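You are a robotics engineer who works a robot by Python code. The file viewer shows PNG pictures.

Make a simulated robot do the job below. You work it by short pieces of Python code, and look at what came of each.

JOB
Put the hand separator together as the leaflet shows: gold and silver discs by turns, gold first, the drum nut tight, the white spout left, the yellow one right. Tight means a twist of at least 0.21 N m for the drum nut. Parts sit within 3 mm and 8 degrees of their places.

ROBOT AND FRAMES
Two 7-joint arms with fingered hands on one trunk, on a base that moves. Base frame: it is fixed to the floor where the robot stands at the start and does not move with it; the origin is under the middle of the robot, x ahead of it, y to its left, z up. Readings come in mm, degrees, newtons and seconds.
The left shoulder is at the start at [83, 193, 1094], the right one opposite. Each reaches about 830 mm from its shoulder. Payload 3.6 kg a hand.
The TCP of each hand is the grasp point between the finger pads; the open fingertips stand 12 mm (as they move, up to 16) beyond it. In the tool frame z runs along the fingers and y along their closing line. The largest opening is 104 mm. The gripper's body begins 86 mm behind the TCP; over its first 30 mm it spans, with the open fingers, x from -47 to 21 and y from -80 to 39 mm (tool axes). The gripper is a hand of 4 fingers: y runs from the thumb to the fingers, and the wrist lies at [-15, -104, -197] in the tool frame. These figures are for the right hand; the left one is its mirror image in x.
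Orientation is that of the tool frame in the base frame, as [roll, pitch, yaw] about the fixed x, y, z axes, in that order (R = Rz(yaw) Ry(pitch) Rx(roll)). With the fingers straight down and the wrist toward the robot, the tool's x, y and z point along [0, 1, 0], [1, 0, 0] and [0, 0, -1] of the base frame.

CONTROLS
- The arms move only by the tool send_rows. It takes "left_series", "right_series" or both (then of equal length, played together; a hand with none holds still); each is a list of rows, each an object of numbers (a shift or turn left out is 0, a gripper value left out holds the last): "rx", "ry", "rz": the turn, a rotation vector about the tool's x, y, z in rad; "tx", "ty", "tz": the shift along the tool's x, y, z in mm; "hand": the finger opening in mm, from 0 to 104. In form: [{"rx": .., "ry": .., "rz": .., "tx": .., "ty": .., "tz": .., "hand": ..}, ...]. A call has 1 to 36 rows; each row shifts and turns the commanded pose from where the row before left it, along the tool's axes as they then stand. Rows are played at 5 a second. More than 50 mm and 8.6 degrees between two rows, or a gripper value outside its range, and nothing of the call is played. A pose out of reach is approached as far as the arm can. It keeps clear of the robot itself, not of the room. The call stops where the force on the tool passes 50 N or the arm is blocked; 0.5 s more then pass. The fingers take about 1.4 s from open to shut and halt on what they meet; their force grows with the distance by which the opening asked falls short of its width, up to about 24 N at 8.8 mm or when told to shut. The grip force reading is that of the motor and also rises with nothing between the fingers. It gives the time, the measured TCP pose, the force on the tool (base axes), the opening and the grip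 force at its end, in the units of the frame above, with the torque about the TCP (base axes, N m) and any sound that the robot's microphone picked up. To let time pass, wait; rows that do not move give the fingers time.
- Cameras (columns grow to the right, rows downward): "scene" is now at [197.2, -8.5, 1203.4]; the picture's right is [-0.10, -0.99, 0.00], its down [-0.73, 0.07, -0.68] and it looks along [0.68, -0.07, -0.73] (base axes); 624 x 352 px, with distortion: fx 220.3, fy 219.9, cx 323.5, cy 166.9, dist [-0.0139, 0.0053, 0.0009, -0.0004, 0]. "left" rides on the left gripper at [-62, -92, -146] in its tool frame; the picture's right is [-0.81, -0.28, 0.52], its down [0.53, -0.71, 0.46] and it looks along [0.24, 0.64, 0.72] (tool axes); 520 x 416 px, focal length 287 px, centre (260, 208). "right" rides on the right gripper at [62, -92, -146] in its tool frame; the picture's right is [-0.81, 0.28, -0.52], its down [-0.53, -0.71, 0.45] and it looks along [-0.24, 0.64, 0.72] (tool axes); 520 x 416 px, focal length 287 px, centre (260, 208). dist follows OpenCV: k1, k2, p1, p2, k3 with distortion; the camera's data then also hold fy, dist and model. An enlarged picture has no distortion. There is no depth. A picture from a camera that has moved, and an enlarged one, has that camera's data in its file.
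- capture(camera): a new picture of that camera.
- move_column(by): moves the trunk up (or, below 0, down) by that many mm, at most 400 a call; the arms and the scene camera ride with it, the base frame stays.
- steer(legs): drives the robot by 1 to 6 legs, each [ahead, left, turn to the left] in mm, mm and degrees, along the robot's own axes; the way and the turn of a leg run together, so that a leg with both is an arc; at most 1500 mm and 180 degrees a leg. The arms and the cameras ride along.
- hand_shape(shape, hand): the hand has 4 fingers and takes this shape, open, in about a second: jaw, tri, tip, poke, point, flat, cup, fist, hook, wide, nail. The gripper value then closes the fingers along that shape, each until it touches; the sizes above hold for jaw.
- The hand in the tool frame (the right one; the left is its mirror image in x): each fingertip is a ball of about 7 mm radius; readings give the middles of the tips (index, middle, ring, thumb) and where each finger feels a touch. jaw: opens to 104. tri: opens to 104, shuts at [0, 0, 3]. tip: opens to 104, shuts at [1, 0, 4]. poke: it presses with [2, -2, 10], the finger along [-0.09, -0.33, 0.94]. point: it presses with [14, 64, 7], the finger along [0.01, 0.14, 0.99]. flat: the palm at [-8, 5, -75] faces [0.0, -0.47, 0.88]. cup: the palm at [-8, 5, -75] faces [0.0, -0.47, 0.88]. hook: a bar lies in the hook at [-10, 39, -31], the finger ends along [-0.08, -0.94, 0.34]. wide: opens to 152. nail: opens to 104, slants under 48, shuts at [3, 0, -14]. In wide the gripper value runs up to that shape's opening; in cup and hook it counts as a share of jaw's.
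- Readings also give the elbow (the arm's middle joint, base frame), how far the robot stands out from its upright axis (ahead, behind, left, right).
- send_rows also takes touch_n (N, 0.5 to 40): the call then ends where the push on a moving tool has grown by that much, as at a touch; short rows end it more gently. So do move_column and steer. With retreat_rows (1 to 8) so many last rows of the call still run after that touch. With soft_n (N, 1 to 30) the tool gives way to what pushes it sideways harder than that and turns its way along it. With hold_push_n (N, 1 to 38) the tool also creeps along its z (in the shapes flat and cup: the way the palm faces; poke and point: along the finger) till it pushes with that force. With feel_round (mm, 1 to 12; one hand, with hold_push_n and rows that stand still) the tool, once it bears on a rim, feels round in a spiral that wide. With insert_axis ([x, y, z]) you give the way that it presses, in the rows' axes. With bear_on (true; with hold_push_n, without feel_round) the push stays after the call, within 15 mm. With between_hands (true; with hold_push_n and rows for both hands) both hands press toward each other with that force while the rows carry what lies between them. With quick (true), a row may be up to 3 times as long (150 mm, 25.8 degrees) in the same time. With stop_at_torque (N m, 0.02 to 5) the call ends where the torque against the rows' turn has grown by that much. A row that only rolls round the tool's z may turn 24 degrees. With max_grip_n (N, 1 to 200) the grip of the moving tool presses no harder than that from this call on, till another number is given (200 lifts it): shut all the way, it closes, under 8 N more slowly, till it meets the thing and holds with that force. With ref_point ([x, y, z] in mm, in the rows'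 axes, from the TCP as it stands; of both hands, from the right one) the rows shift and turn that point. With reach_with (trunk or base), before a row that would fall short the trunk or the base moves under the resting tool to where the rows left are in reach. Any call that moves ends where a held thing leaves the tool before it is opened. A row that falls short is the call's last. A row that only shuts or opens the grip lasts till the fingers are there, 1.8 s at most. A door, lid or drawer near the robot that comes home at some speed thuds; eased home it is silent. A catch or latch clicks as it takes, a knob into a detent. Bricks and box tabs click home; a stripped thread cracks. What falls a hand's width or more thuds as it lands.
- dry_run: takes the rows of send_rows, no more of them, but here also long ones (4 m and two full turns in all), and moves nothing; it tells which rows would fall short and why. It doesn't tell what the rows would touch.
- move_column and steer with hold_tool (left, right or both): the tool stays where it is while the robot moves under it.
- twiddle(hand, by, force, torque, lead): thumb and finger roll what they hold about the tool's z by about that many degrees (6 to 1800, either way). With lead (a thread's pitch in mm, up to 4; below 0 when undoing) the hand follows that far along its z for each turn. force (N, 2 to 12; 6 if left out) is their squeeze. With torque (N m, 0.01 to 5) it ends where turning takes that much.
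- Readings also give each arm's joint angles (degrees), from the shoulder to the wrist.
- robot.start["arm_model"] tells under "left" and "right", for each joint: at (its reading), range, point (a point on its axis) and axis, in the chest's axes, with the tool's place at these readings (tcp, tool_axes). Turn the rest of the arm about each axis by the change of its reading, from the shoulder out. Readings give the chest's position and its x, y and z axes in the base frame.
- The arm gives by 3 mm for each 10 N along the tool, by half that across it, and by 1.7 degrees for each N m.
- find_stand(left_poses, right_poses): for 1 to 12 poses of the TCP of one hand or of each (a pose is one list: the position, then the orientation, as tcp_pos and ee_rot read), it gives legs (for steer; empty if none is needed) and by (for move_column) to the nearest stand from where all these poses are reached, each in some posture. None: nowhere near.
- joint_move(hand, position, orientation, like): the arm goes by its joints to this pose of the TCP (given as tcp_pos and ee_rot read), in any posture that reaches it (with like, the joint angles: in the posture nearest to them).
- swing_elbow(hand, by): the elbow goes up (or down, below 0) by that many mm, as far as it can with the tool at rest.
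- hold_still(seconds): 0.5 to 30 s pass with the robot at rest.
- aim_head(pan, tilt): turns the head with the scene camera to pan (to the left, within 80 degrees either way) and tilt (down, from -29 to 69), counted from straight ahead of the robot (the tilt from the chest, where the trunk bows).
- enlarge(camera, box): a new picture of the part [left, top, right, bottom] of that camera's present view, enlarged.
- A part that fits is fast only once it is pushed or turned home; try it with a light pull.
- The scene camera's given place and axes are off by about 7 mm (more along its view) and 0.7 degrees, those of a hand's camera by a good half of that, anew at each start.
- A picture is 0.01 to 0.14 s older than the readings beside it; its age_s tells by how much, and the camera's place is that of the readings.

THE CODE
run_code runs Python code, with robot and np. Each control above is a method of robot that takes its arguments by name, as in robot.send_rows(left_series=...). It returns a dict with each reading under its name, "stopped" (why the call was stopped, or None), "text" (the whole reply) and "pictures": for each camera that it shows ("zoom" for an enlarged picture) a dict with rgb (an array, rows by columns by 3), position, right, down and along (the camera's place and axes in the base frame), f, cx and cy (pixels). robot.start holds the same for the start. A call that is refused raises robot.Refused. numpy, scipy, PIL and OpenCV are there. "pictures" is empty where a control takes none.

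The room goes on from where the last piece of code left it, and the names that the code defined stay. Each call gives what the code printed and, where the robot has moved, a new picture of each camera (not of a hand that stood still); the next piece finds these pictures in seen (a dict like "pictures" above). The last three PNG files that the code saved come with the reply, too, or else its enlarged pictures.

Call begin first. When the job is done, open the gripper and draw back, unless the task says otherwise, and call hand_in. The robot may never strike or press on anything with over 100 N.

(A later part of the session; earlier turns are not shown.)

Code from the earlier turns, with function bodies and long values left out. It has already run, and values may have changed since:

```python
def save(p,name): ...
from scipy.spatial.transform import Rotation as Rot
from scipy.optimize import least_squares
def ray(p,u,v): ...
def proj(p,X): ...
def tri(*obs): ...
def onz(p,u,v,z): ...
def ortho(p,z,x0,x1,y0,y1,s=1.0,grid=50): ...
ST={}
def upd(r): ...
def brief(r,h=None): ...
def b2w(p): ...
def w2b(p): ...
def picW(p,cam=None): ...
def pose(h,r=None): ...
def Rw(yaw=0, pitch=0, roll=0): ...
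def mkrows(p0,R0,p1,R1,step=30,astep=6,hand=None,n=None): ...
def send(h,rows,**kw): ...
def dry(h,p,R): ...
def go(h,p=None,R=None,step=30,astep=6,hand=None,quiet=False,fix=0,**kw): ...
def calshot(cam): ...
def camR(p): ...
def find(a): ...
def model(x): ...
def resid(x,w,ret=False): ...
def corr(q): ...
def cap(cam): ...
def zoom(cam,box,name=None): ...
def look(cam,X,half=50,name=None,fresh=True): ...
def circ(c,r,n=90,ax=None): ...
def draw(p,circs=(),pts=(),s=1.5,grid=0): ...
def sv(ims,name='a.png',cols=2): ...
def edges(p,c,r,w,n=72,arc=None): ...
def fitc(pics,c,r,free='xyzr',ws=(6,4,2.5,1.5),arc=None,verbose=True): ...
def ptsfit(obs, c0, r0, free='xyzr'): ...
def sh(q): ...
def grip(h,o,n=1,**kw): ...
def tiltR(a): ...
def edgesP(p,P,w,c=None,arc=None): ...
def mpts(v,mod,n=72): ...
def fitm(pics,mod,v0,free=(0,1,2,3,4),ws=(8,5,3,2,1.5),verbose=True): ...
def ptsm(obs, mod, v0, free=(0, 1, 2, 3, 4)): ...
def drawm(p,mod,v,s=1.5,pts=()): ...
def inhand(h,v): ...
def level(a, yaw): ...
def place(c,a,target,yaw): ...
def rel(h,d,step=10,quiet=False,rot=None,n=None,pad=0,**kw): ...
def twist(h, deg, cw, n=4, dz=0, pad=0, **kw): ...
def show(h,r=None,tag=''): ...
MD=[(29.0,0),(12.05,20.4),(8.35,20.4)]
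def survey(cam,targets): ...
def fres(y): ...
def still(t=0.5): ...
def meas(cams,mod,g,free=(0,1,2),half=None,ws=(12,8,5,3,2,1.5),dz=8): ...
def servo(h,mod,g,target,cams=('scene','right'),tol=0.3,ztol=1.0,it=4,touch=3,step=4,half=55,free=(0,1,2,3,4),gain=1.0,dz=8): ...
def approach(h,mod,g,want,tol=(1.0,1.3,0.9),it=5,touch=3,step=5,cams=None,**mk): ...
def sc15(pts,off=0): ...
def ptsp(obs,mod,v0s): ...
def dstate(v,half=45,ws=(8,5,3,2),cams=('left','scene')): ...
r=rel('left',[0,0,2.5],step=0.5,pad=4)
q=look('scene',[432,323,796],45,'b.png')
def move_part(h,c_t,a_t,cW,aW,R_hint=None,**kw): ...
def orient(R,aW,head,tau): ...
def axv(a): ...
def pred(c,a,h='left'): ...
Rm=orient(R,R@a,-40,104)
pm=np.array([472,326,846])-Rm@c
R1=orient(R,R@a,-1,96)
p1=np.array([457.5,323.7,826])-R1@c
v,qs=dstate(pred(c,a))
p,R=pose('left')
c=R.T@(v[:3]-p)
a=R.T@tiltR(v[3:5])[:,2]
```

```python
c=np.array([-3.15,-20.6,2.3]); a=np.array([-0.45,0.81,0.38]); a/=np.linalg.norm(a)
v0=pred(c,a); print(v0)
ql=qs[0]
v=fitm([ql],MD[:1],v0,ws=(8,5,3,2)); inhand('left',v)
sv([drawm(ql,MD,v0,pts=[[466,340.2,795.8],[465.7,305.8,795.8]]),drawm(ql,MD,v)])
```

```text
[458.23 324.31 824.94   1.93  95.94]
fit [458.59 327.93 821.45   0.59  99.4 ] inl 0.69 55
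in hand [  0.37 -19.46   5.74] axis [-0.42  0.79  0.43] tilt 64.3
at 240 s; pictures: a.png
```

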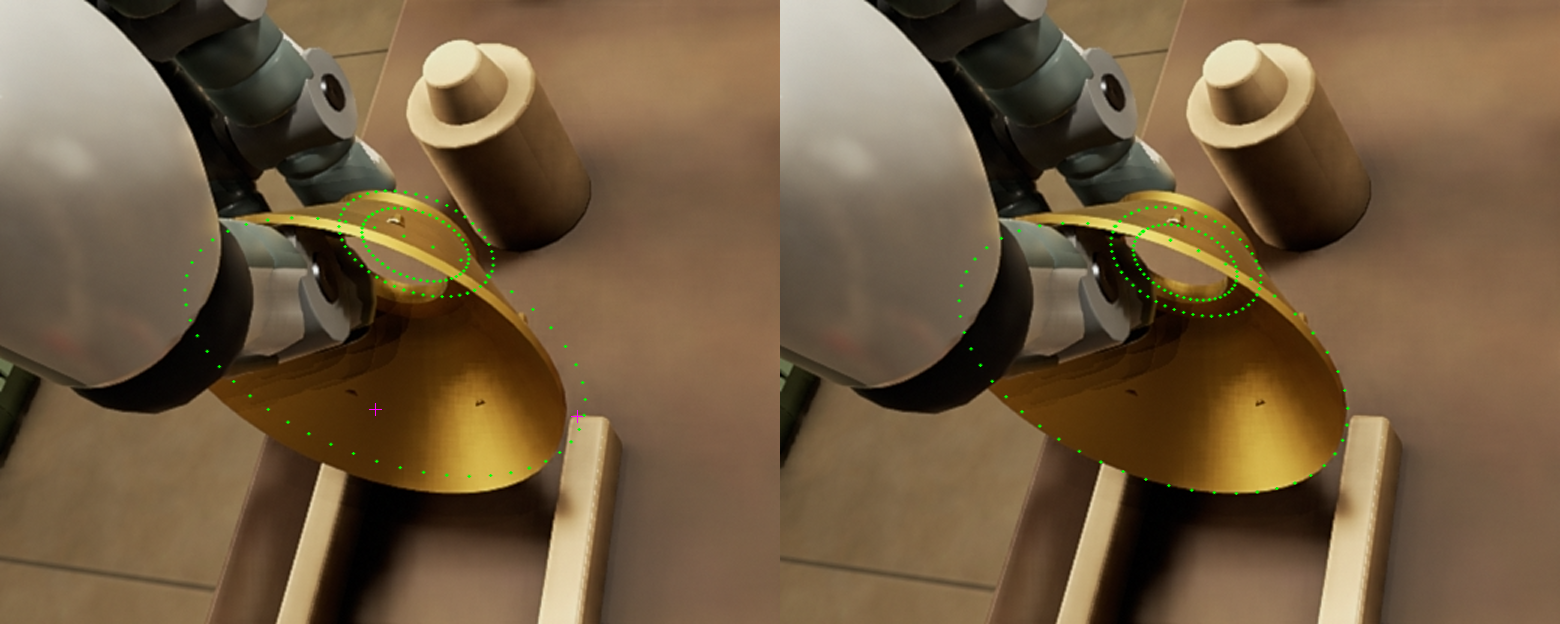

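```python
rel('left',[0,-2.5,0],step=1,quiet=True)
r=rel('left',[0,0,-7],step=0.7,touch_n=1.5,pad=3); print(r.get('left_touch'))
r=still(); show('left',r)
ql=look('left',[460,324,820],50); q2=look('scene',[460,324,815],45)
MDb=[(29.0,-0.9),(12.05,20.4)]
v=fitm([ql],MDb,v-[0,2.5,1,0,0],ws=(8,5,3,2)); inhand('left',v)
sv([drawm(ql,MDb,v),drawm(q2,MDb,v)])
```

```text
l p[469.7 336.3 825.1] ypr[28.9 14.3 -8. ] Fm[-0.1 -0.3 -0.6] T[ 0.01 -0.02 -0.03] gap 0.0 gf 5.0 xx-x 
[[-6.4, 2.7, 1.1], [7.5, -0.8, 3.1], None, [1.4, -0.7, 4.2]]
l p[469.7 336.3 825.2] ypr[28.9 14.3 -8. ] Fm[0.  0.  0.2] T[ 0.01 -0.   -0.01] gap 0.0 gf 5.6 xx-x 
fit [454.85 324.25 820.83   3.49  97.69] inl 0.77 111
in hand [ -3.36 -19.34   0.06] axis [-0.46  0.79  0.41] tilt 65.9
at 245 s; pictures: scene, left, a.png
```

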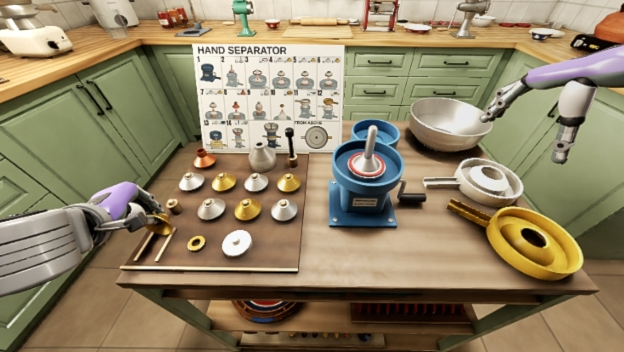

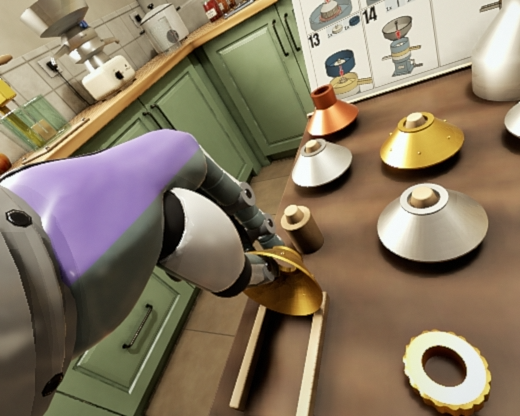

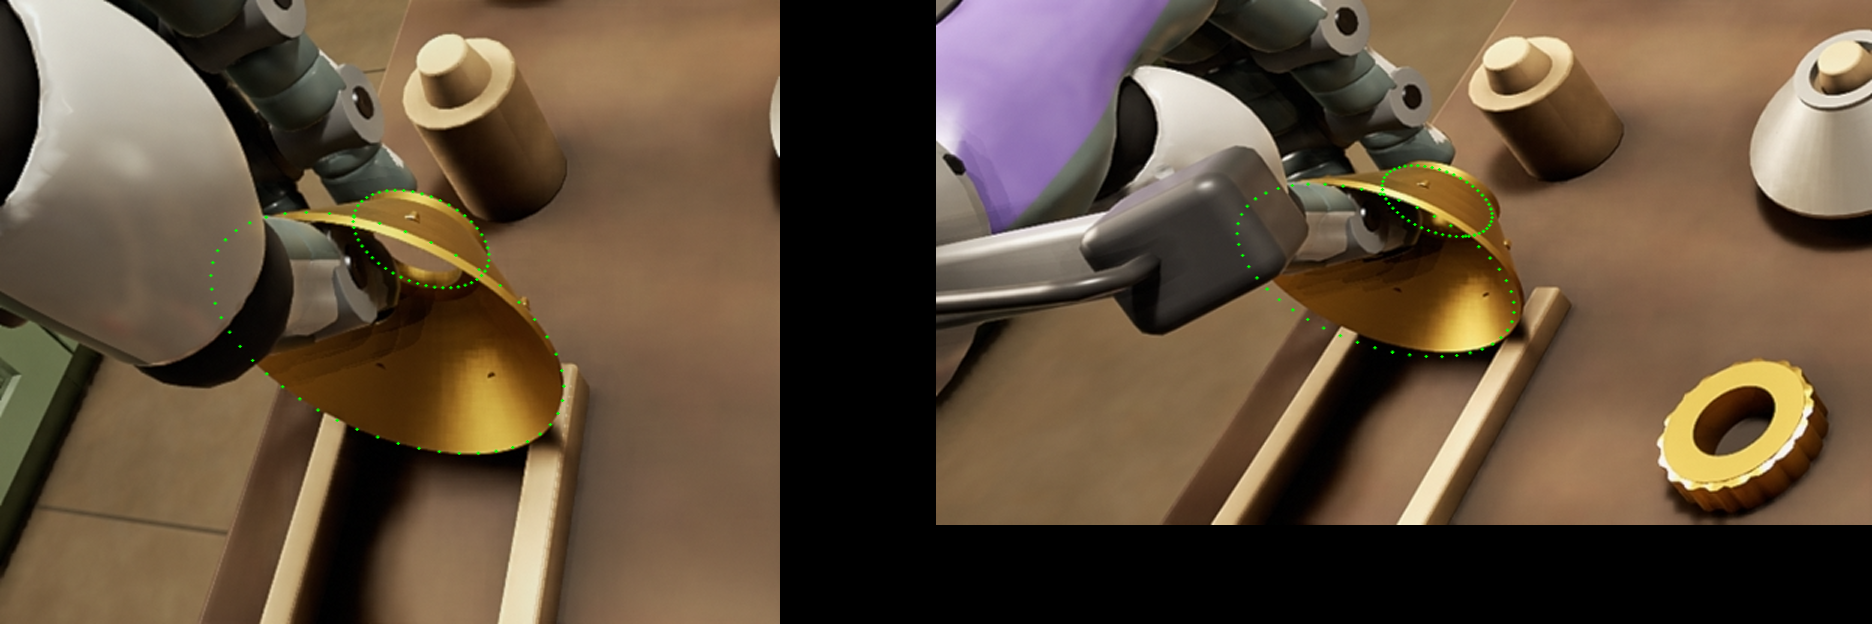

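```python
def balls(v):
    p,R=pose('left'); a=tiltR(v[3:5])[:,2]; lat=np.cross([0,0,1.],a); lat/=np.linalg.norm(lat); up=np.cross(a,lat)
    for n,t in zip('IMRT',ST['left_fingertips']):
        if n=='R': continue
        X=p+R@np.array(t); d=X-v[:3]; print('  ',n,X.round(1),'axial/lat/up',np.array([d@a,d@lat,d@up]).round(1))
balls(v)
def openstep(g0,g1,extra=(0,0,0)):
    p,R=pose('left'); t=np.array([0,-(g1-g0)/2,0])+R.T@np.array(extra,float)
    return send('left',[dict(tx=t[0],ty=t[1],tz=t[2],hand=float(g1)),dict(tx=0.0),dict(tx=0.0)])
openstep(0,5); show('left'); openstep(5,10,(0,-1,-0.5)); show('left'); print(ST.get('left_touch'))
ql=look('left',[460,324,820],50); q2=look('scene',[460,324,815],45)
v=fitm([ql],MDb,v,ws=(12,8,5,3,2)); balls(v)
sv([drawm(ql,MDb,v),drawm(q2,MDb,v)])
```

```text
I [479.7 331.  824.2] axial/lat/up [23.9  7.6  6.6]
   M [470.5 346.1 821.3] axial/lat/up [14.7 22.4  2.5]
   T [465.1 333.6 821.1] axial/lat/up [9.8 9.7 1.6]
l p[469.9 333.9 824.5] ypr[28.9 14.3 -8. ] Fm[ 0.2  0.2 -0.4] T[ 0.   -0.02  0.03] gap 4.5 gf 0.0  
l p[467.1 332.3 824.2] ypr[28.8 14.3 -8. ] Fm[ 0.   0.2 -0.3] T[ 0.04 -0.01 -0.04] gap 9.8 gf 0.1  
[[-6.9, 1.8, 1.0], [7.3, -0.7, 3.2], None, [0.9, -1.0, 3.9]]
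fit [467.79 337.53 802.06  -3.73 105.42] inl 0.47 76
   I [481.4 330.8 824.7] axial/lat/up [ 6.9 -7.2 25.4]
   M [474.  346.1 821.3] axial/lat/up [ 1.1  8.3 20.2]
   T [456.6 325.6 818.4] axial/lat/up [-15.5 -11.5  12.6]
at 246 s; pictures: scene, left, a.png
```

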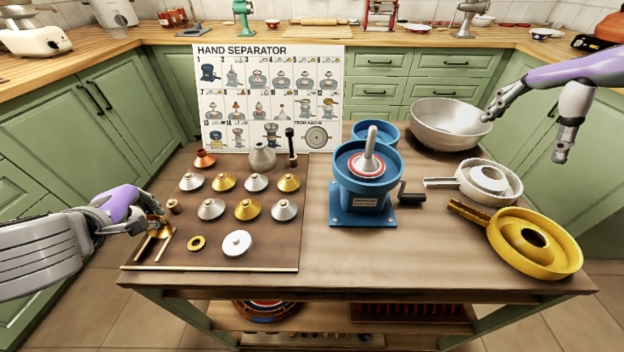

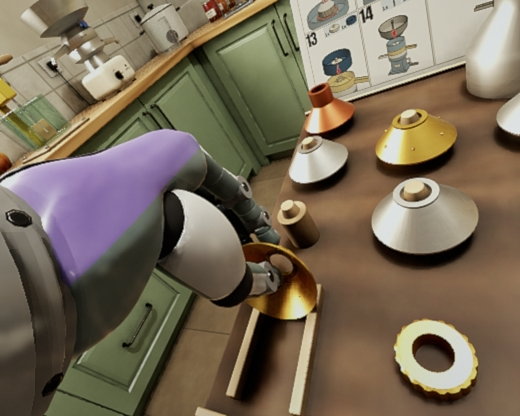

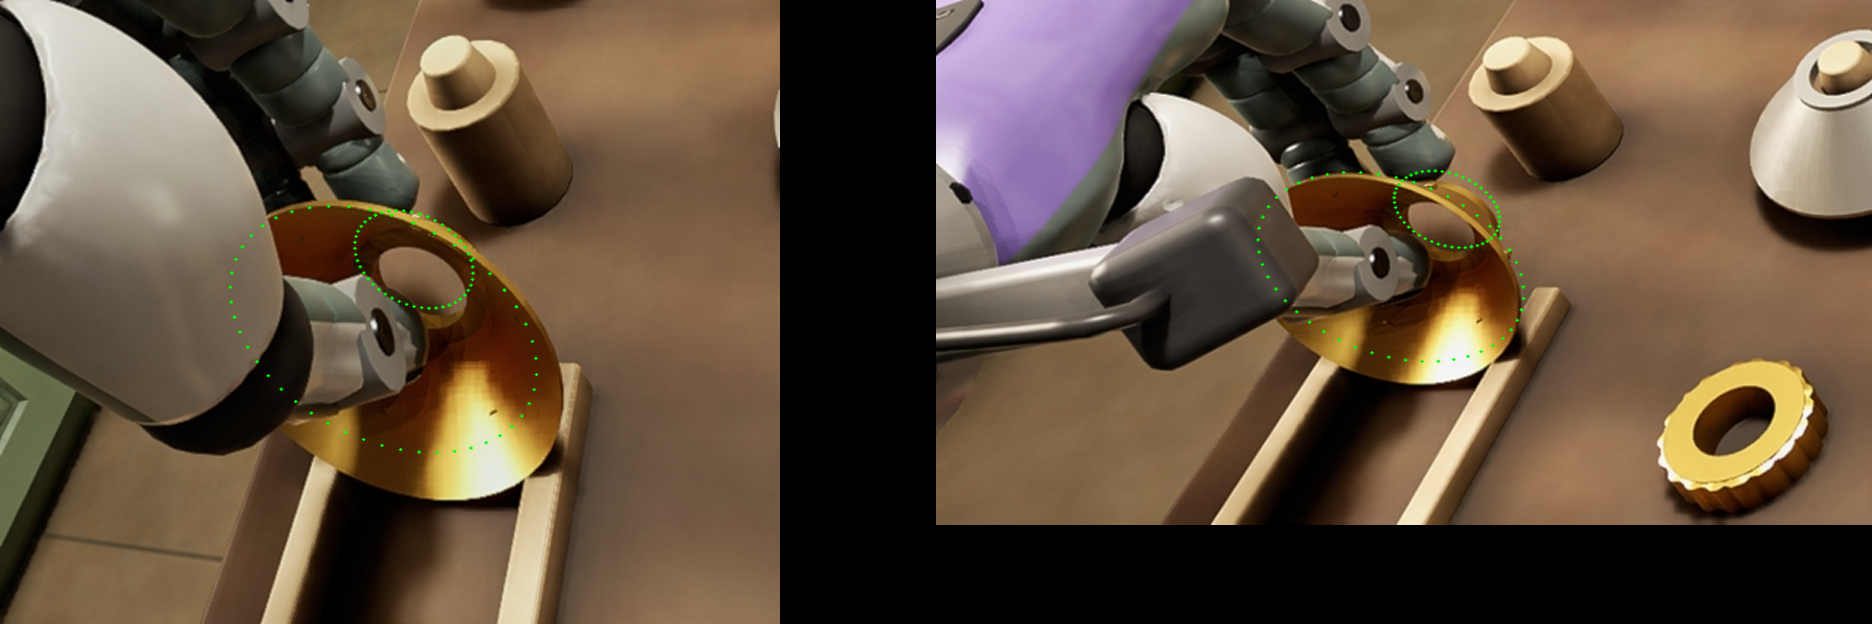

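```python
ql=look('left',[460,324,820],50); q2=look('scene',[460,324,815],45)
obs=[(ql,0,sc15([(330,200),(430,222),(520,295),(561,400),(530,475),(440,499),(340,468),(295,428)])),(q2,0,sc15([(1350,172),(1440,190),(1505,255),(1520,320),(1490,372),(1420,383),(1330,360)],936))]
v=ptsp(obs,MDb,[[455,324,818,0,b] for b in(100,115,130)])
v=fitm([ql],MDb[:1],v,ws=(3,2)); balls(v)
sv([drawm(ql,MDb,v),drawm(q2,MDb,v)])
```

```text
1.62 [457.79 327.28 811.58   1.36 113.58]
1.62 [457.79 327.28 811.58   1.36 113.58]
1.62 [457.79 327.28 811.58   1.36 113.58]
fit [454.67 325.15 816.28  -2.22 111.18] inl 0.81 54
   I [481.4 330.8 824.7] axial/lat/up [22.   5.1 17.5]
   M [474.  346.1 821.3] axial/lat/up [16.6 20.5 11.8]
   T [456.6 325.6 818.4] axial/lat/up [1.1 0.5 2.6]
at 246 s; pictures: a.png
```

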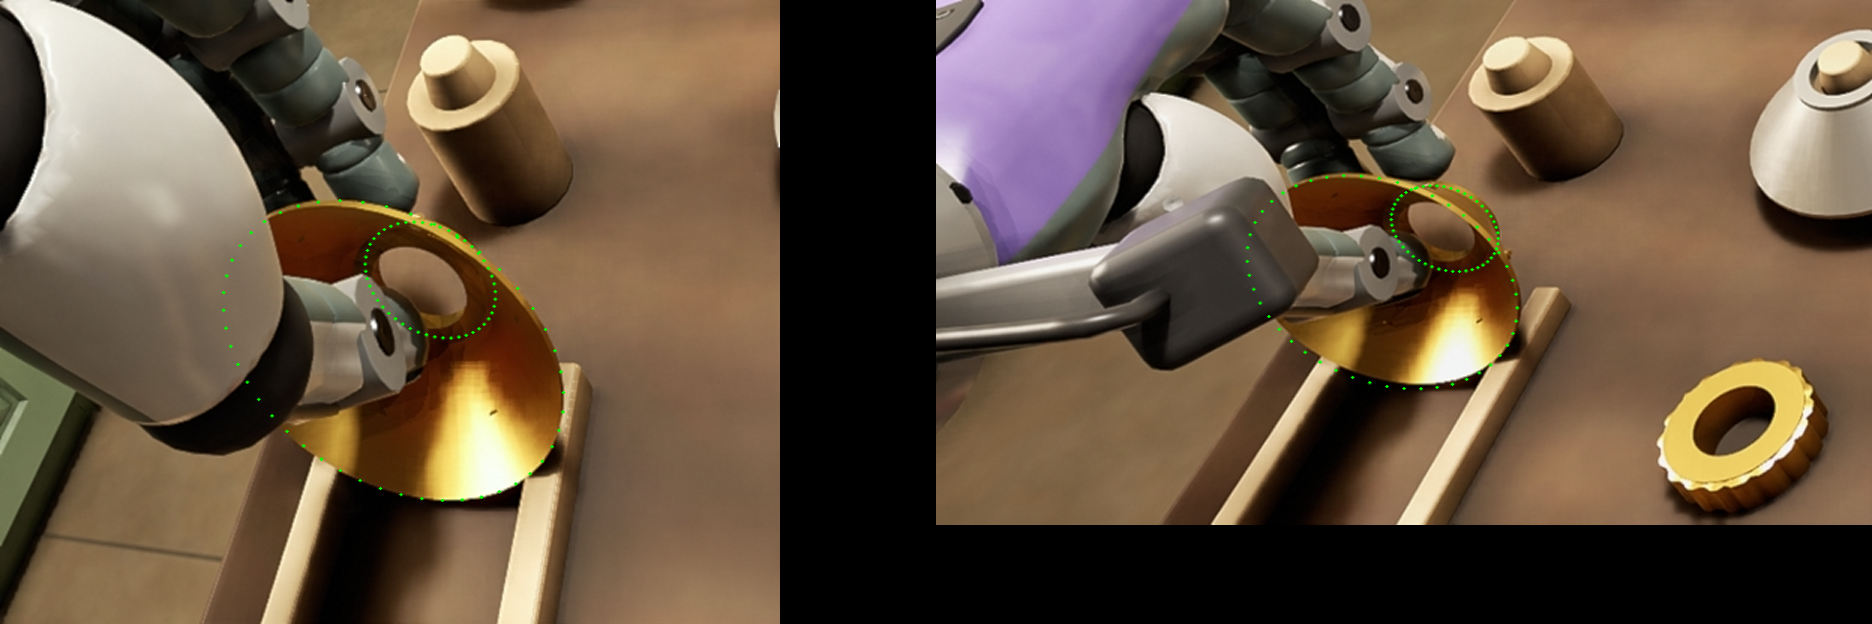

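```python
def railv(u):
    # u: chord x, tau, y, z of chord
    Q=(Rot.from_euler('z',-1,degrees=True)*Rot.from_euler('y',u[1],degrees=True)).as_matrix()
    c=np.array([u[0],u[2],u[3]])+Q@[-23.3,0,0.9]; return np.r_[c,axv(Q[:,2])]
def railfit(qs,u0,mod=MDb[:1]):
    best=None
    for dx in(-4,0,4):
      for dt in(-10,0,10):
        u=np.array(u0,float)+[dx,dt,0,0]
        for w_ in(10,6,3,2):
            Ps=mpts(railv(u),mod); E=[[edgesP(p,P,w_) for P in Ps] for p in qs]
            def f(y):
                Ps=mpts(railv(y),mod)
                return np.r_[np.concatenate([(((proj(p,P)-e[0])*e[1]).sum(1)*e[3])[e[2]] for p,Ep in zip(qs,E) for P,e in zip(Ps,Ep)]),(y[2]-323.6)*3,(y[3]-795.3)*3]
            u=least_squares(f,u,loss='cauchy',f_scale=max(.5,w_/5)).x
        sc_=0
        for p in qs:
            e=edgesP(p,mpts(railv(u),mod)[0],2); d=np.abs(((proj(p,mpts(railv(u),mod)[0])-e[0])*e[1]).sum(1)); sc_+=(e[3]*e[2]*(d<1.2)).sum()
        if best is None or sc_>best[0]: best=(sc_,u)
    print('rail fit',best[1],'score %.0f'%best[0]); return best[1]
def rstate(u):
    g=railv(u)[:3]+[5,0,0]
    ql=look('left',g,50); q2=look('scene',g,45); u=railfit([ql],u); v=railv(u); balls(v)
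    return u,[drawm(ql,MDb,v),drawm(q2,MDb,v)]
def clear(X,v):
    a=tiltR(v[3:5])[:,2]; d=X-v[:3]; h=d@a; r=np.linalg.norm(d-h*a)
    prof=np.array([[29,-0.9],[29,0.3],[12.05,19],[12.05,20.4],[8.35,20.4]]); q=np.array([r,h]); m=1e9
    for A,B in zip(prof[:-1],prof[1:]):
        t=np.clip((q-A)@(B-A)/((B-A)@(B-A)),0,1); m=min(m,np.linalg.norm(q-A-t*(B-A)))
    return m-7
u,ims=rstate([446,111,323.6,795.3]); p,R=pose('left')
print([clear(p+R@np.array(t),railv(u)) for t in ST['left_fingertips']])
sv(ims)
```

```text
rail fit [445.29 109.31 325.01 795.44] score 40
   I [481.4 330.8 824.7] axial/lat/up [23.4  6.4 16.2]
   M [474.  346.1 821.3] axial/lat/up [17.3 21.5 10.4]
   T [456.6 325.6 818.4] axial/lat/up [2.2 0.8 2.1]
[np.float64(-0.8532148106624886), np.float64(0.668861606980407), np.float64(36.02503595822096), np.float64(11.555688546376459)]
at 246 s; pictures: a.png
```

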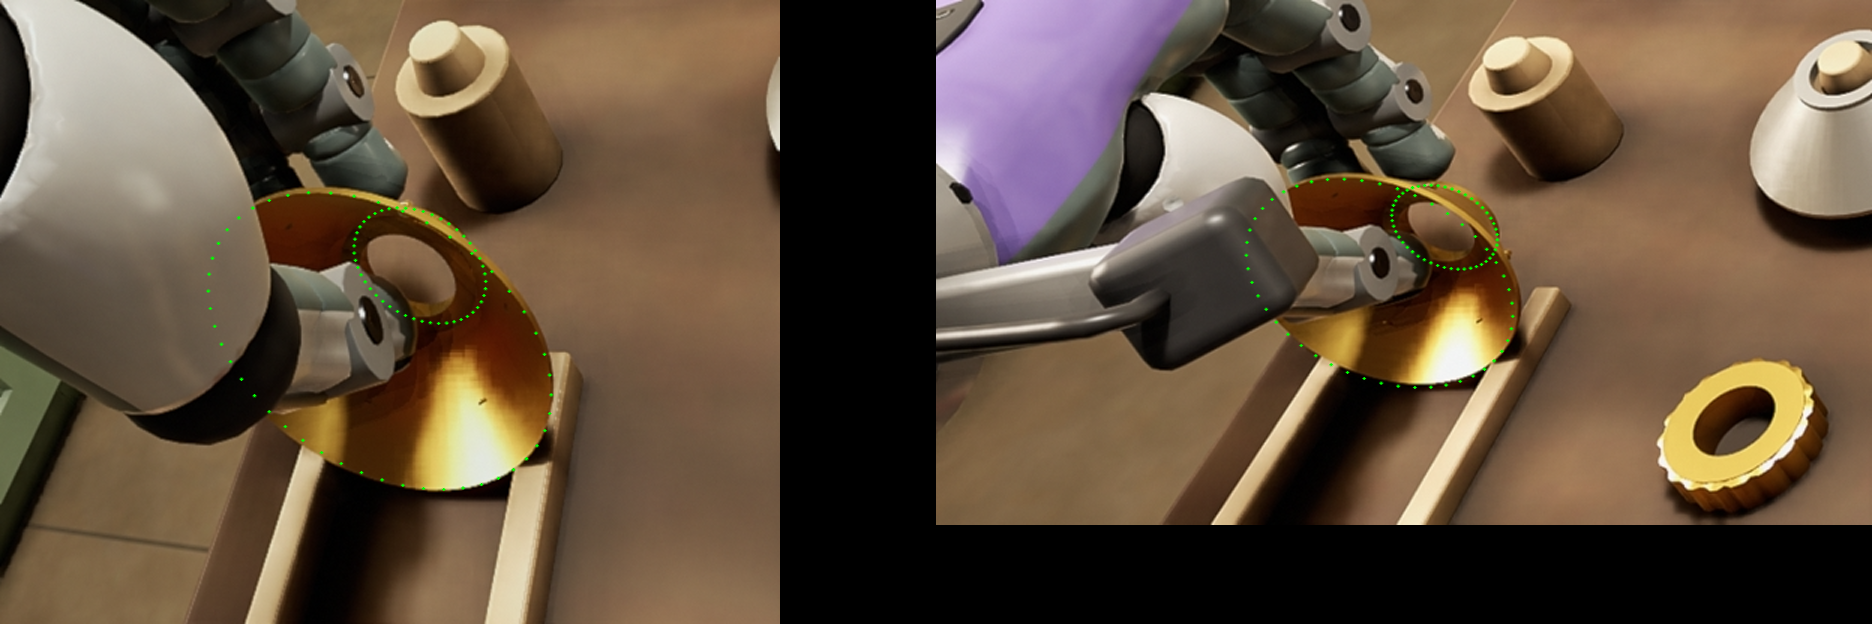

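```python
from scipy.spatial.transform import Slerp
from scipy.optimize import brentq
def tipsat(g): return np.array([[-8.7,g/2+7,3.8],[8.8,g/2+7,3.8],[0,-g/2-7,3.0]])
def dframe(v):
    a=tiltR(v[3:5])[:,2]; lat=np.cross([0,0,1.],a); lat/=np.linalg.norm(lat); return np.stack([a,lat,np.cross(a,lat)],1)
def plan_step(u,tau,ax_,lat_,Rk,g,cl=-0.3):
    v=railv([u[0],tau,u[2],u[3]]); F=dframe(v); T_=tipsat(g); mid=T_[:2].mean(0)
    def P(up): return v[:3]+F@[ax_,lat_,up]-Rk@mid
    f=lambda up:min(clear(P(up)+Rk@t,v) for t in T_[:2])-cl
    up=45
    while f(up)>0 and up>0: up-=0.1
    p=P(up); print('  plan tau',round(tau),'mid',(p+Rk@mid).round(1),'up',round(up,1),'thumb',(p+Rk@T_[2]).round(1),'cl',[round(clear(p+Rk@t,v),1) for t in T_])
    return p
pA,RA=pose('left'); SL=Slerp([0,1],Rot.from_matrix([RA,Rw(0,8)]))
print('now mid',pA+RA@tipsat(10)[:2].mean(0))
PL=[]
for k in range(0,7):
    s=k/6; Rk=SL(s).as_matrix(); g=10+4*k
    PL.append((plan_step(u,109.3-14*s,20.3-10.3*s,14*(1-s),Rk,g),Rk,g))
def dostep(k):
    (p0,R0,g0),(p1,R1,g1)=PL[k-1],PL[k]
    rows=mkrows(p0,R0,p1,R1,n=3)+[dict(tx=0.0)]; rows[2]['hand']=float(g1)
    r=send('left',rows); show('left')
dostep(1); dostep(2)
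u,ims=rstate(u); sv(ims)
```

```text
now mid [478.3 337.9 823.5]
  plan tau 109 mid [477.9 338.4 823.8] up 14.2 thumb [457.3 327.2 818.7] cl [np.float64(-0.3), np.float64(0.9), np.float64(10.2)]
  plan tau 107 mid [475.7 336.2 827.7] up 16.4 thumb [450.6 325.1 822. ] cl [np.float64(-0.3), np.float64(-0.2), np.float64(14.4)]
  plan tau 105 mid [473.5 333.9 832.5] up 19.6 thumb [443.8 323.6 826.2] cl [np.float64(-0.0), np.float64(-0.3), np.float64(16.8)]
  plan tau 102 mid [470.8 331.6 836.7] up 22.4 thumb [436.5 322.9 830.2] cl [np.float64(0.2), np.float64(-0.3), np.float64(18.5)]
  plan tau 100 mid [467.8 329.3 840.1] up 24.6 thumb [428.8 322.8 833.6] cl [np.float64(0.2), np.float64(-0.3), np.float64(21.6)]
  plan tau 98 mid [464.4 327.  843. ] up 26.4 thumb [421.  323.4 836.7] cl [np.float64(0.0), np.float64(-0.4), np.float64(25.9)]
  plan tau 95 mid [460.9 324.7 845.5] up 28.0 thumb [413.2 324.7 839.6] cl [np.float64(-0.1), np.float64(-0.3), np.float64(30.7)]
l p[463.3 329.1 827.1] ypr[24.2 13.4 -6.5] F[-0.6  0.3  0.1] T[-0.01  0.02 -0.02] gap 13.7 gf 0.0  
l p[458.3 327.5 832.8] ypr[19.2 13.  -5. ] F[ 0.1 -0.8  1.2] T[ 0.02 -0.02 -0.02] gap 18.1 gf 0.1  
rail fit [449.16  99.81 325.79 795.3 ] score 21
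   I [476.2 325.4 832.5] axial/lat/up [19.4  0.1 18. ]
   M [471.3 341.4 831.3] axial/lat/up [14.6 15.9 15.9]
   T [444.2 322.6 825.6] axial/lat/up [-10.9  -3.3   5.8]
at 248 s; pictures: scene, left, a.png
```

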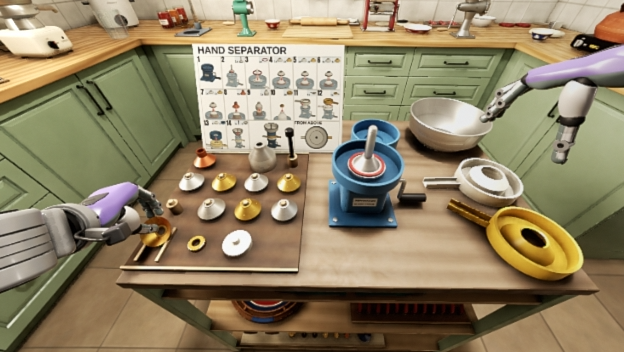

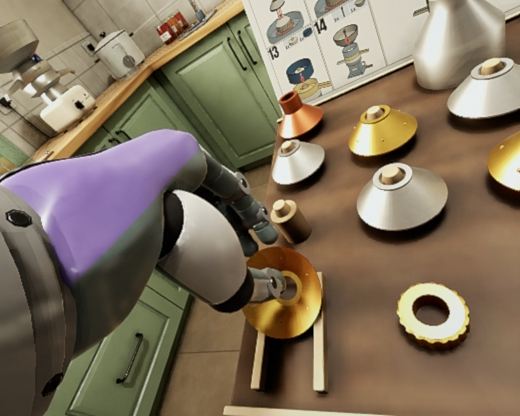

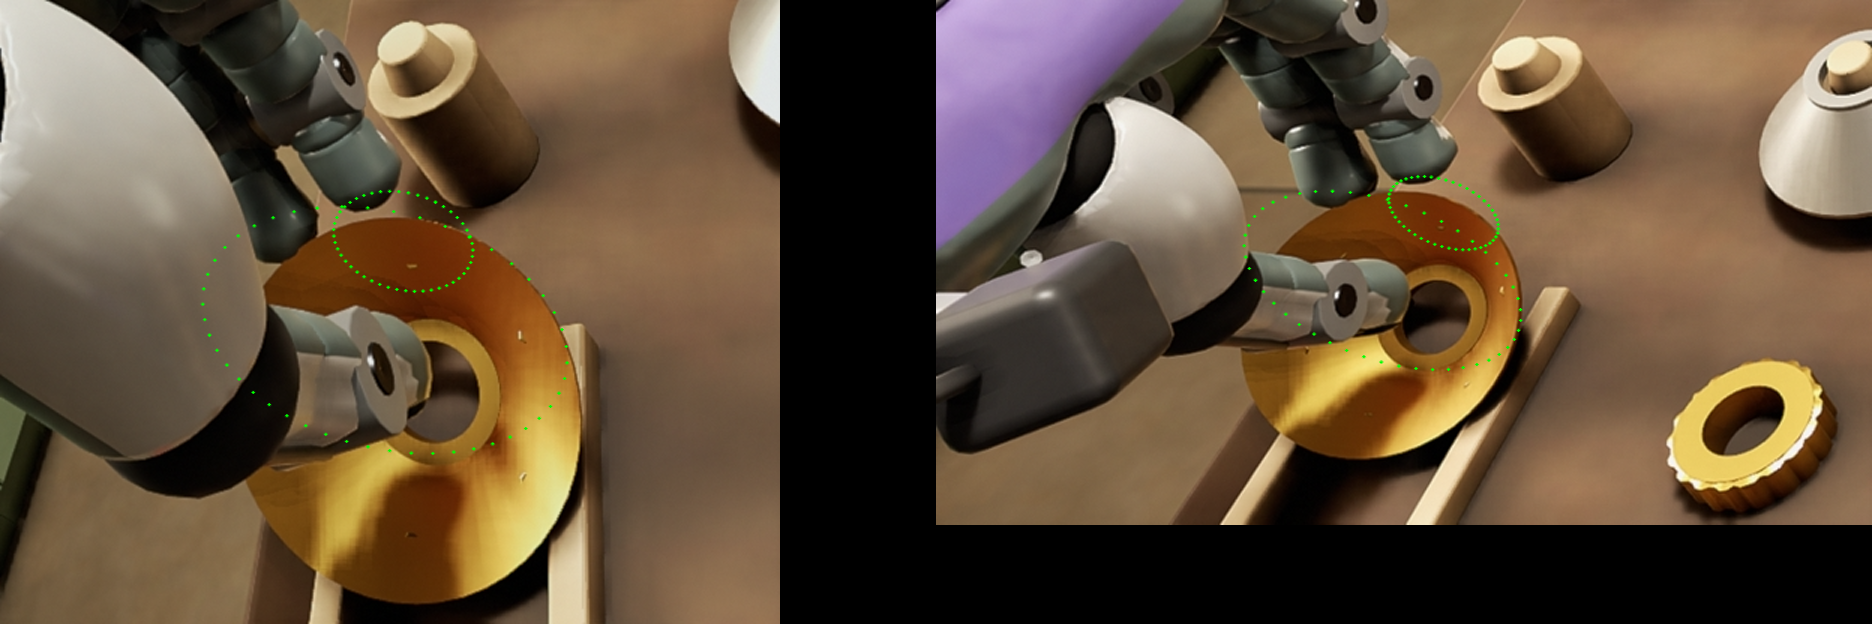

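```python
r=still(1)
ql=look('left',[445,324,812],50); q2=look('scene',[445,324,810],45)
MU=[(29.0,-0.9),(8.35,18.5)]
v=fitm([ql],MU[:1],[445,324,812,0,145],ws=(30,20,12,8,5,3,2)); v=fitm([ql],MU,v,ws=(6,4,3,2)); balls(v)
sv([drawm(ql,MU,v),drawm(q2,MU,v)])
```

```text
fit [445.45 325.41 811.67 -23.4  143.07] inl 0.89 61
fit [445.45 325.5  811.67 -26.47 142.3 ] inl 0.85 121
   I [476.2 325.2 832.4] axial/lat/up [ 0.5 -5.9 36.6]
   M [471.4 341.2 831.1] axial/lat/up [ 0.5 10.7 34.4]
   T [443.4 320.9 826.6] axial/lat/up [-13.9  -4.2   6.3]
at 249 s; pictures: scene, a.png
```

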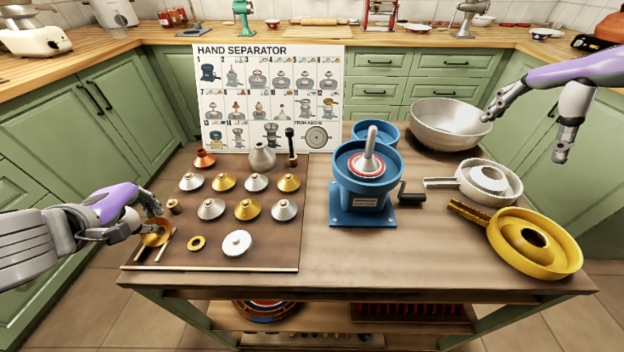

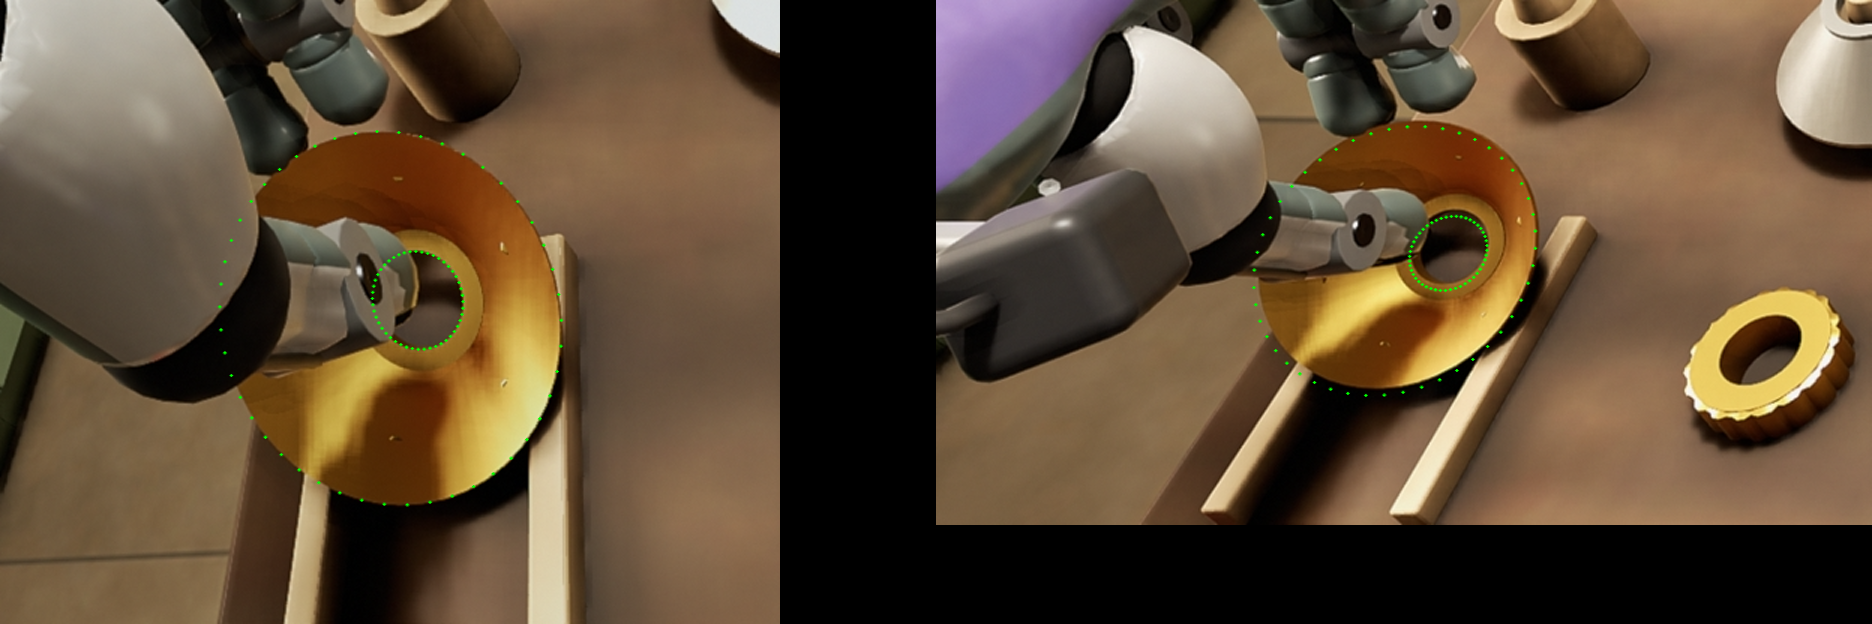

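```python
F=dframe(v); print(F.T)
pA,RA=pose('left'); Rk=Rw(11,2)
g=18; T_=tipsat(g); mid=T_[:2].mean(0)
def solve_up(v,ax_,lat_,Rk,g,cl):
    F=dframe(v); T_=tipsat(g); mid=T_[:2].mean(0); up=50
    P=lambda up:v[:3]+F@[ax_,lat_,up]-Rk@mid
    while min(clear(P(up)+Rk@t,v) for t in T_[:2])>cl and up>0: up-=0.1
    p=P(up); print('mid',(p+Rk@mid).round(1),'thumb',(p+Rk@T_[2]).round(1),[round(clear(p+Rk@t,v),1) for t in T_]); return p
p1=solve_up(v,5,1,Rw(15,8),g,0.3); p2=solve_up(v,11,0,Rk,g,0.3)
go('left',p1,Rw(15,8),step=1.5,astep=2); go('left',p2,Rk,step=1.5,astep=2,touch_n=3); still()
ql=look('left',[445,324,812],50); q2=look('scene',[445,324,810],45)
v=fitm([ql],MU[:1],v,ws=(20,12,8,5,3,2)); v=fitm([ql],MU,v,ws=(6,4,3,2)); balls(v)
sv([drawm(ql,MU,v),drawm(q2,MU,v)])
```

```text
[[ 0.57  0.11 -0.82]
 [-0.18  0.98  0.  ]
 [ 0.8   0.15  0.58]]
mid [475.4 332.1 827.2] thumb [444.7 323.8 823.6] [np.float64(1.2), np.float64(0.2), np.float64(17.0)]
mid [474.1 330.8 818.8] thumb [442.7 324.7 818.5] [np.float64(0.4), np.float64(0.3), np.float64(18.3)]
l p[459.1 328.3 828.3] ypr[15.   7.5 -0.2] F[-0.6  0.1 -0.6] T[0.01 0.01 0.04] gap 18.2 gf 0.0  
l p[459.5 326.7 821.7] ypr[10.8  2.1  0.1] F[ 0.1 -0.1  0.7] T[-0.01 -0.02  0.01] gap 18.2 gf 0.0  
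fit [444.91 325.77 811.77 -18.51 144.01] inl 0.91 57
fit [444.86 325.83 811.83 -21.67 142.86] inl 0.83 113
   I [476.5 322.5 817.9] axial/lat/up [13.  -8.1 28.6]
   M [473.8 338.9 818. ] axial/lat/up [12.7  8.6 28.5]
   T [442.9 322.7 818.8] axial/lat/up [-7.1 -2.8  2.1]
at 253 s; pictures: scene, left, a.png
```

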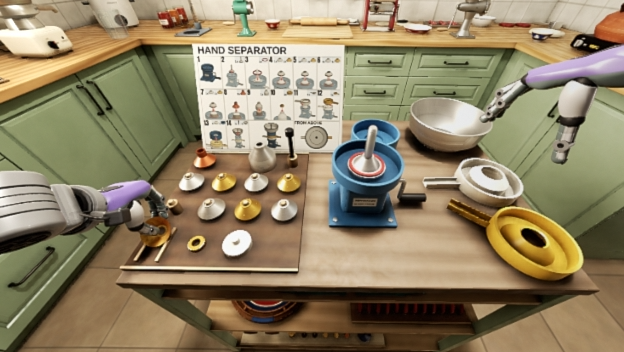

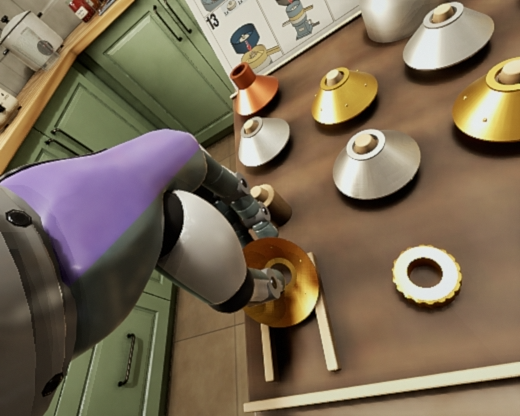

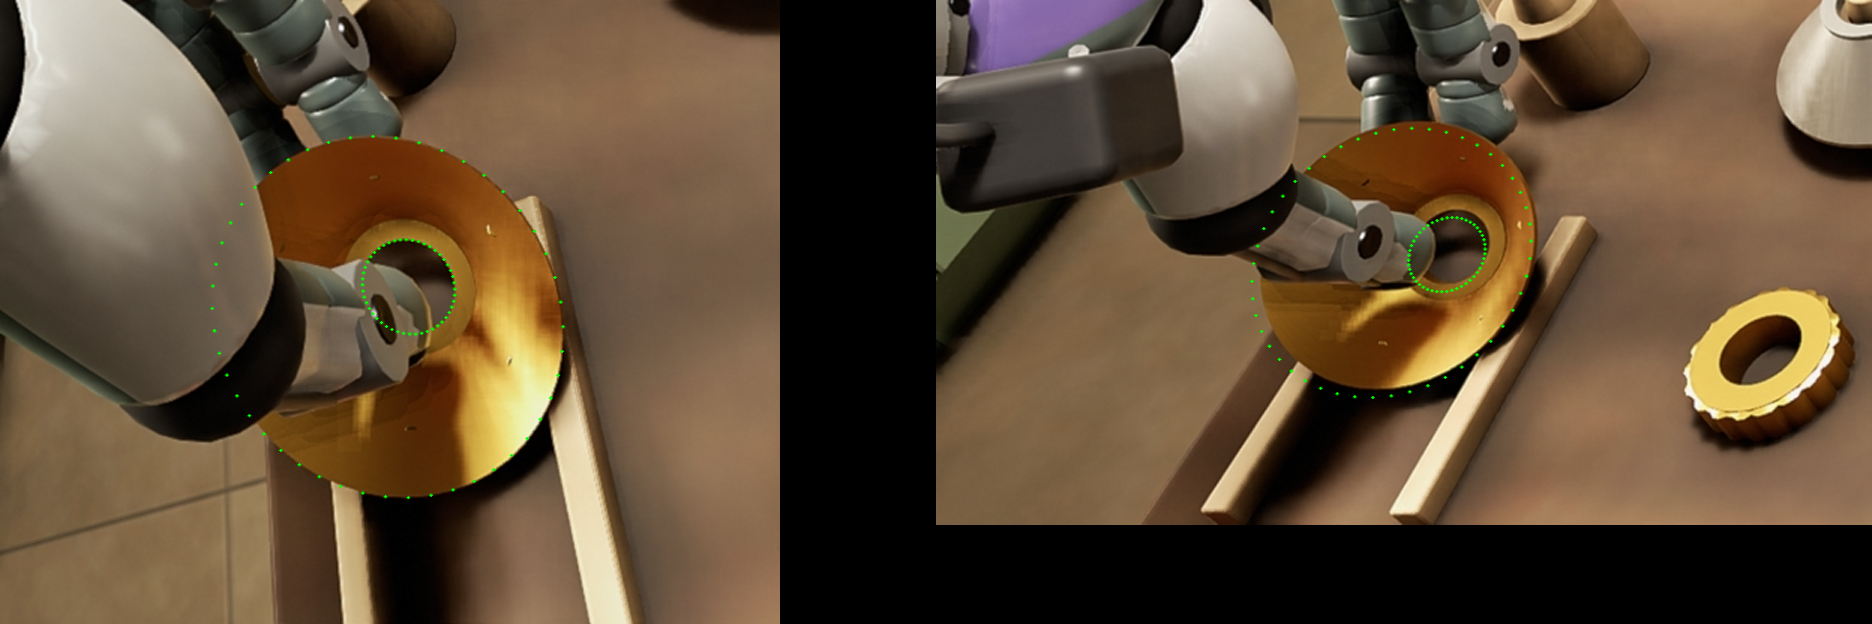

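```python
openstep(18,12); openstep(12,7)
r=grip('left',0,5,max_grip_n=6); show('left'); print(r['left_fingertips'],r.get('left_touch'))
r=rel('left',[-2,0,14],step=2,pad=2); print(r.get('left_touch'))
g=v+[-2,0,14,0,0]
ql=look('left',g[:3],50); q2=look('scene',g[:3],45)
v=fitm([ql],MU[:1],g,ws=(25,20,12,8,5,3,2)); v=fitm([ql],MU,v,ws=(6,4,3,2)); balls(v); c,a=inhand('left',v)
sv([drawm(ql,MU,v),drawm(q2,MU,v)])
```

```text
l p[464.9 328.7 821.5] ypr[10.9  2.2  0.1] Fm[0.1 0.2 0. ] T[ 0.02  0.   -0.02] gap 0.1 gf 6.0 xx-x 
[[-8.5, 6.6, 4.2], [8.6, 5.8, 3.6], [25.5, -5.5, -61.9], [-0.5, -4.7, 2.9]] [[-7.6, 1.7, 2.5], [6.3, 1.4, 2.9], None, [0.1, 0.0, 4.4]]
l p[463.  328.3 836.7] ypr[10.9  2.2  0.1] Fm[-0.2  0.1 -0.1] T[-0.01  0.02  0.07] gap 0.1 gf 5.9 xx-x 
[[-6.7, 1.8, 3.2], [7.7, 1.0, 3.4], None, [0.5, 0.2, 3.2]]
fit [442.25 323.58 829.19 -39.22 135.75] inl 0.94 63
fit [442.4  323.74 828.84 -40.6  135.4 ] inl 0.69 137
   I [471.3 321.2 832.7] axial/lat/up [ 13.8 -10.7  23.5]
   M [467.2 337.8 833.3] axial/lat/up [13.9  6.4 24.5]
   T [458.6 326.9 833.6] axial/lat/up [ 6.5 -1.6 15.8]
in hand [ -0.56 -21.4    7.04] axis [0.06 0.59 0.8 ] tilt 36.4
at 259 s; pictures: scene, left, a.png
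```

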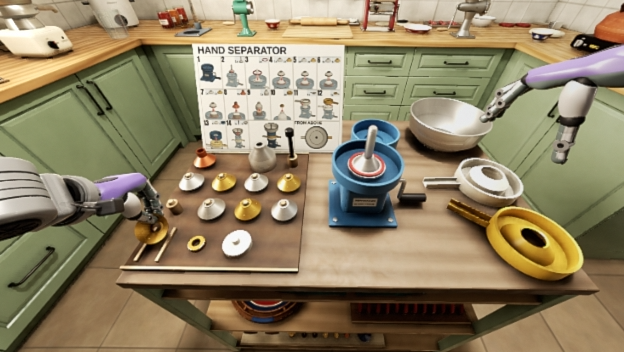

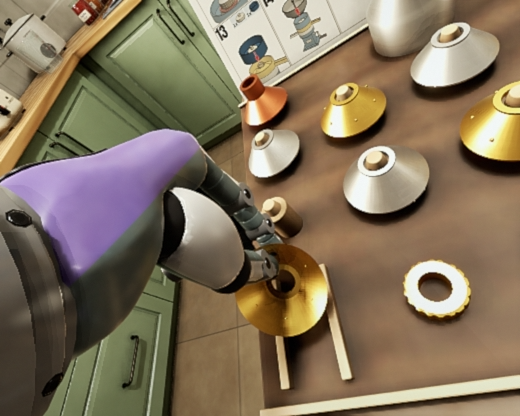

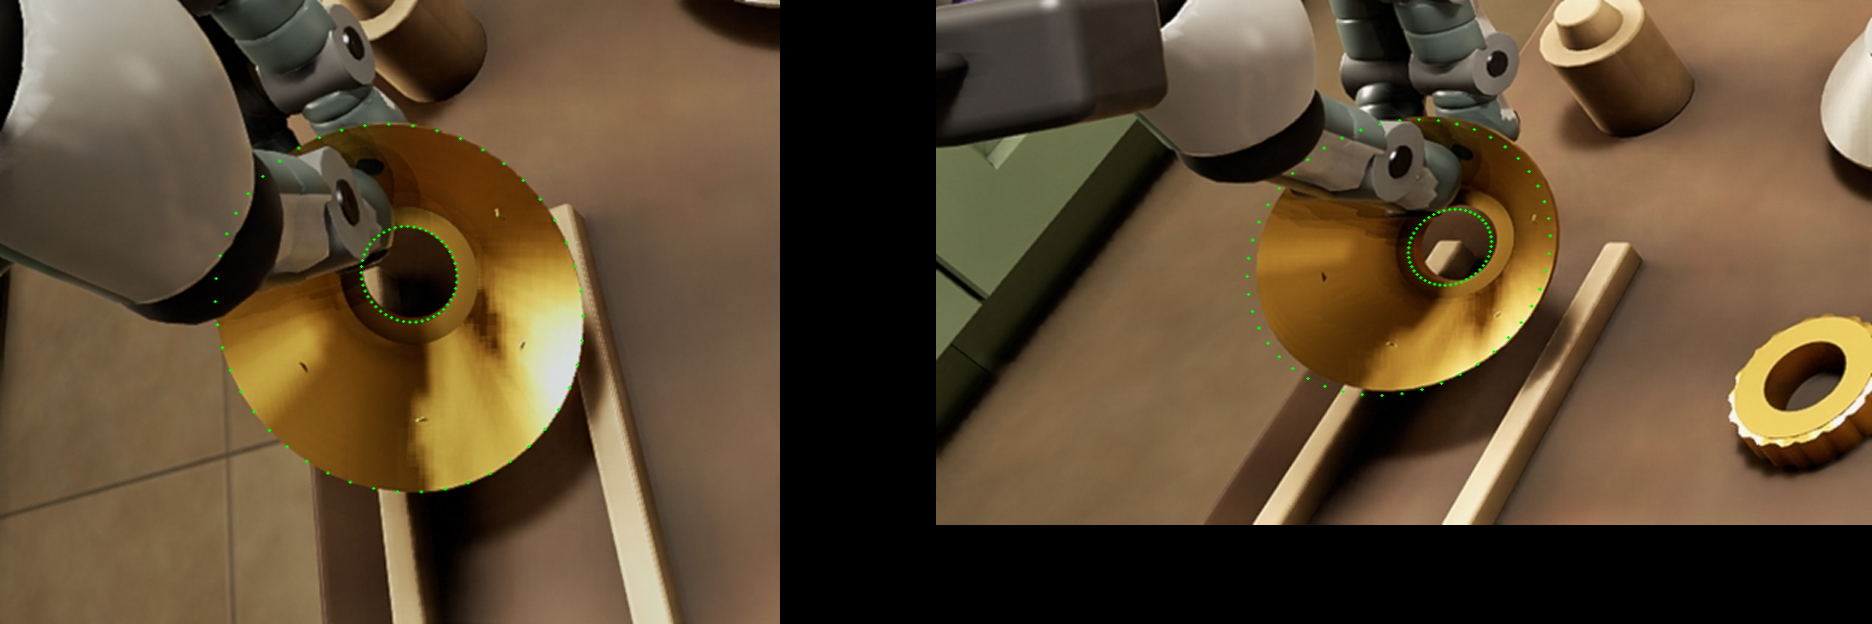

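```python
p,R=pose('left'); R1=orient(R,R@a,-1,79); p1=np.array([455.5,323.5,828])-R1@c
print(p1,dry('left',p1,R1))
def gopart(h,c,cW,R1,n,**kw):
    p,R=pose(h); c0=p+R@c; S=Slerp([0,1],Rot.from_matrix([R,R1])); rows=[]
    for i in range(1,n+1):
        Rn=S(i/n).as_matrix(); pn=c0+(np.array(cW)-c0)*i/n-Rn@c
        rows+=mkrows(p,R,pn,Rn,n=1); p,R=pn,Rn
    r=send(h,rows,**kw); show(h,r); return r
gopart('left',c,[455.5,323.5,829],R1,18,touch_n=4); still()
g=pred(c,a)
ql=look('left',g[:3],50); q2=look('scene',g[:3],45)
v=fitm([ql],MU[:1],g,ws=(12,8,5,3,2)); v=fitm([ql],MU,v,ws=(6,4,3,2)); balls(v); c,a=inhand('left',v)
print(ST['left_joint angles'],ST['left_elbow'])
sv([drawm(ql,MU,v),drawm(q2,MU,v)])
```

```text
[458.29 321.87 850.3 ] every row is in reach
left fingertips at the last pose, as now bent (base frame): [[526.0, 206.0, 854.0], [522.0, 222.0, 854.0], [453.0, 221.0, 876.0], [518.0, 213.0, 844.0]]
l p[456.4 322.  851.1] ypr[-14.   63.9  11.2] F[-0.2 -0.  -0.6] T[-0.02  0.02  0.04] gap 0.1 gf 5.7 xx-x 
fit [456.63 322.4  827.09   2.1   78.28] inl 0.88 66
fit [457.2  322.5  827.1    1.72  79.42] inl 0.70 136
   I [462.6 313.  854.3] axial/lat/up [10.5 -9.3 25.8]
   M [462.2 329.4 856.2] axial/lat/up [10.1  7.  27.7]
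   T [457.3 321.7 845.4] axial/lat/up [ 3.5 -0.8 18. ]
in hand [ -1.28 -21.28  10.85] axis [0.06 0.59 0.81] tilt 36.1
[67.3, 87.0, -93.8, 123.4, -81.9, -72.0, 139.0] [132.3, 277.9, 1058.2]
at 263 s; pictures: scene, left, a.png
```

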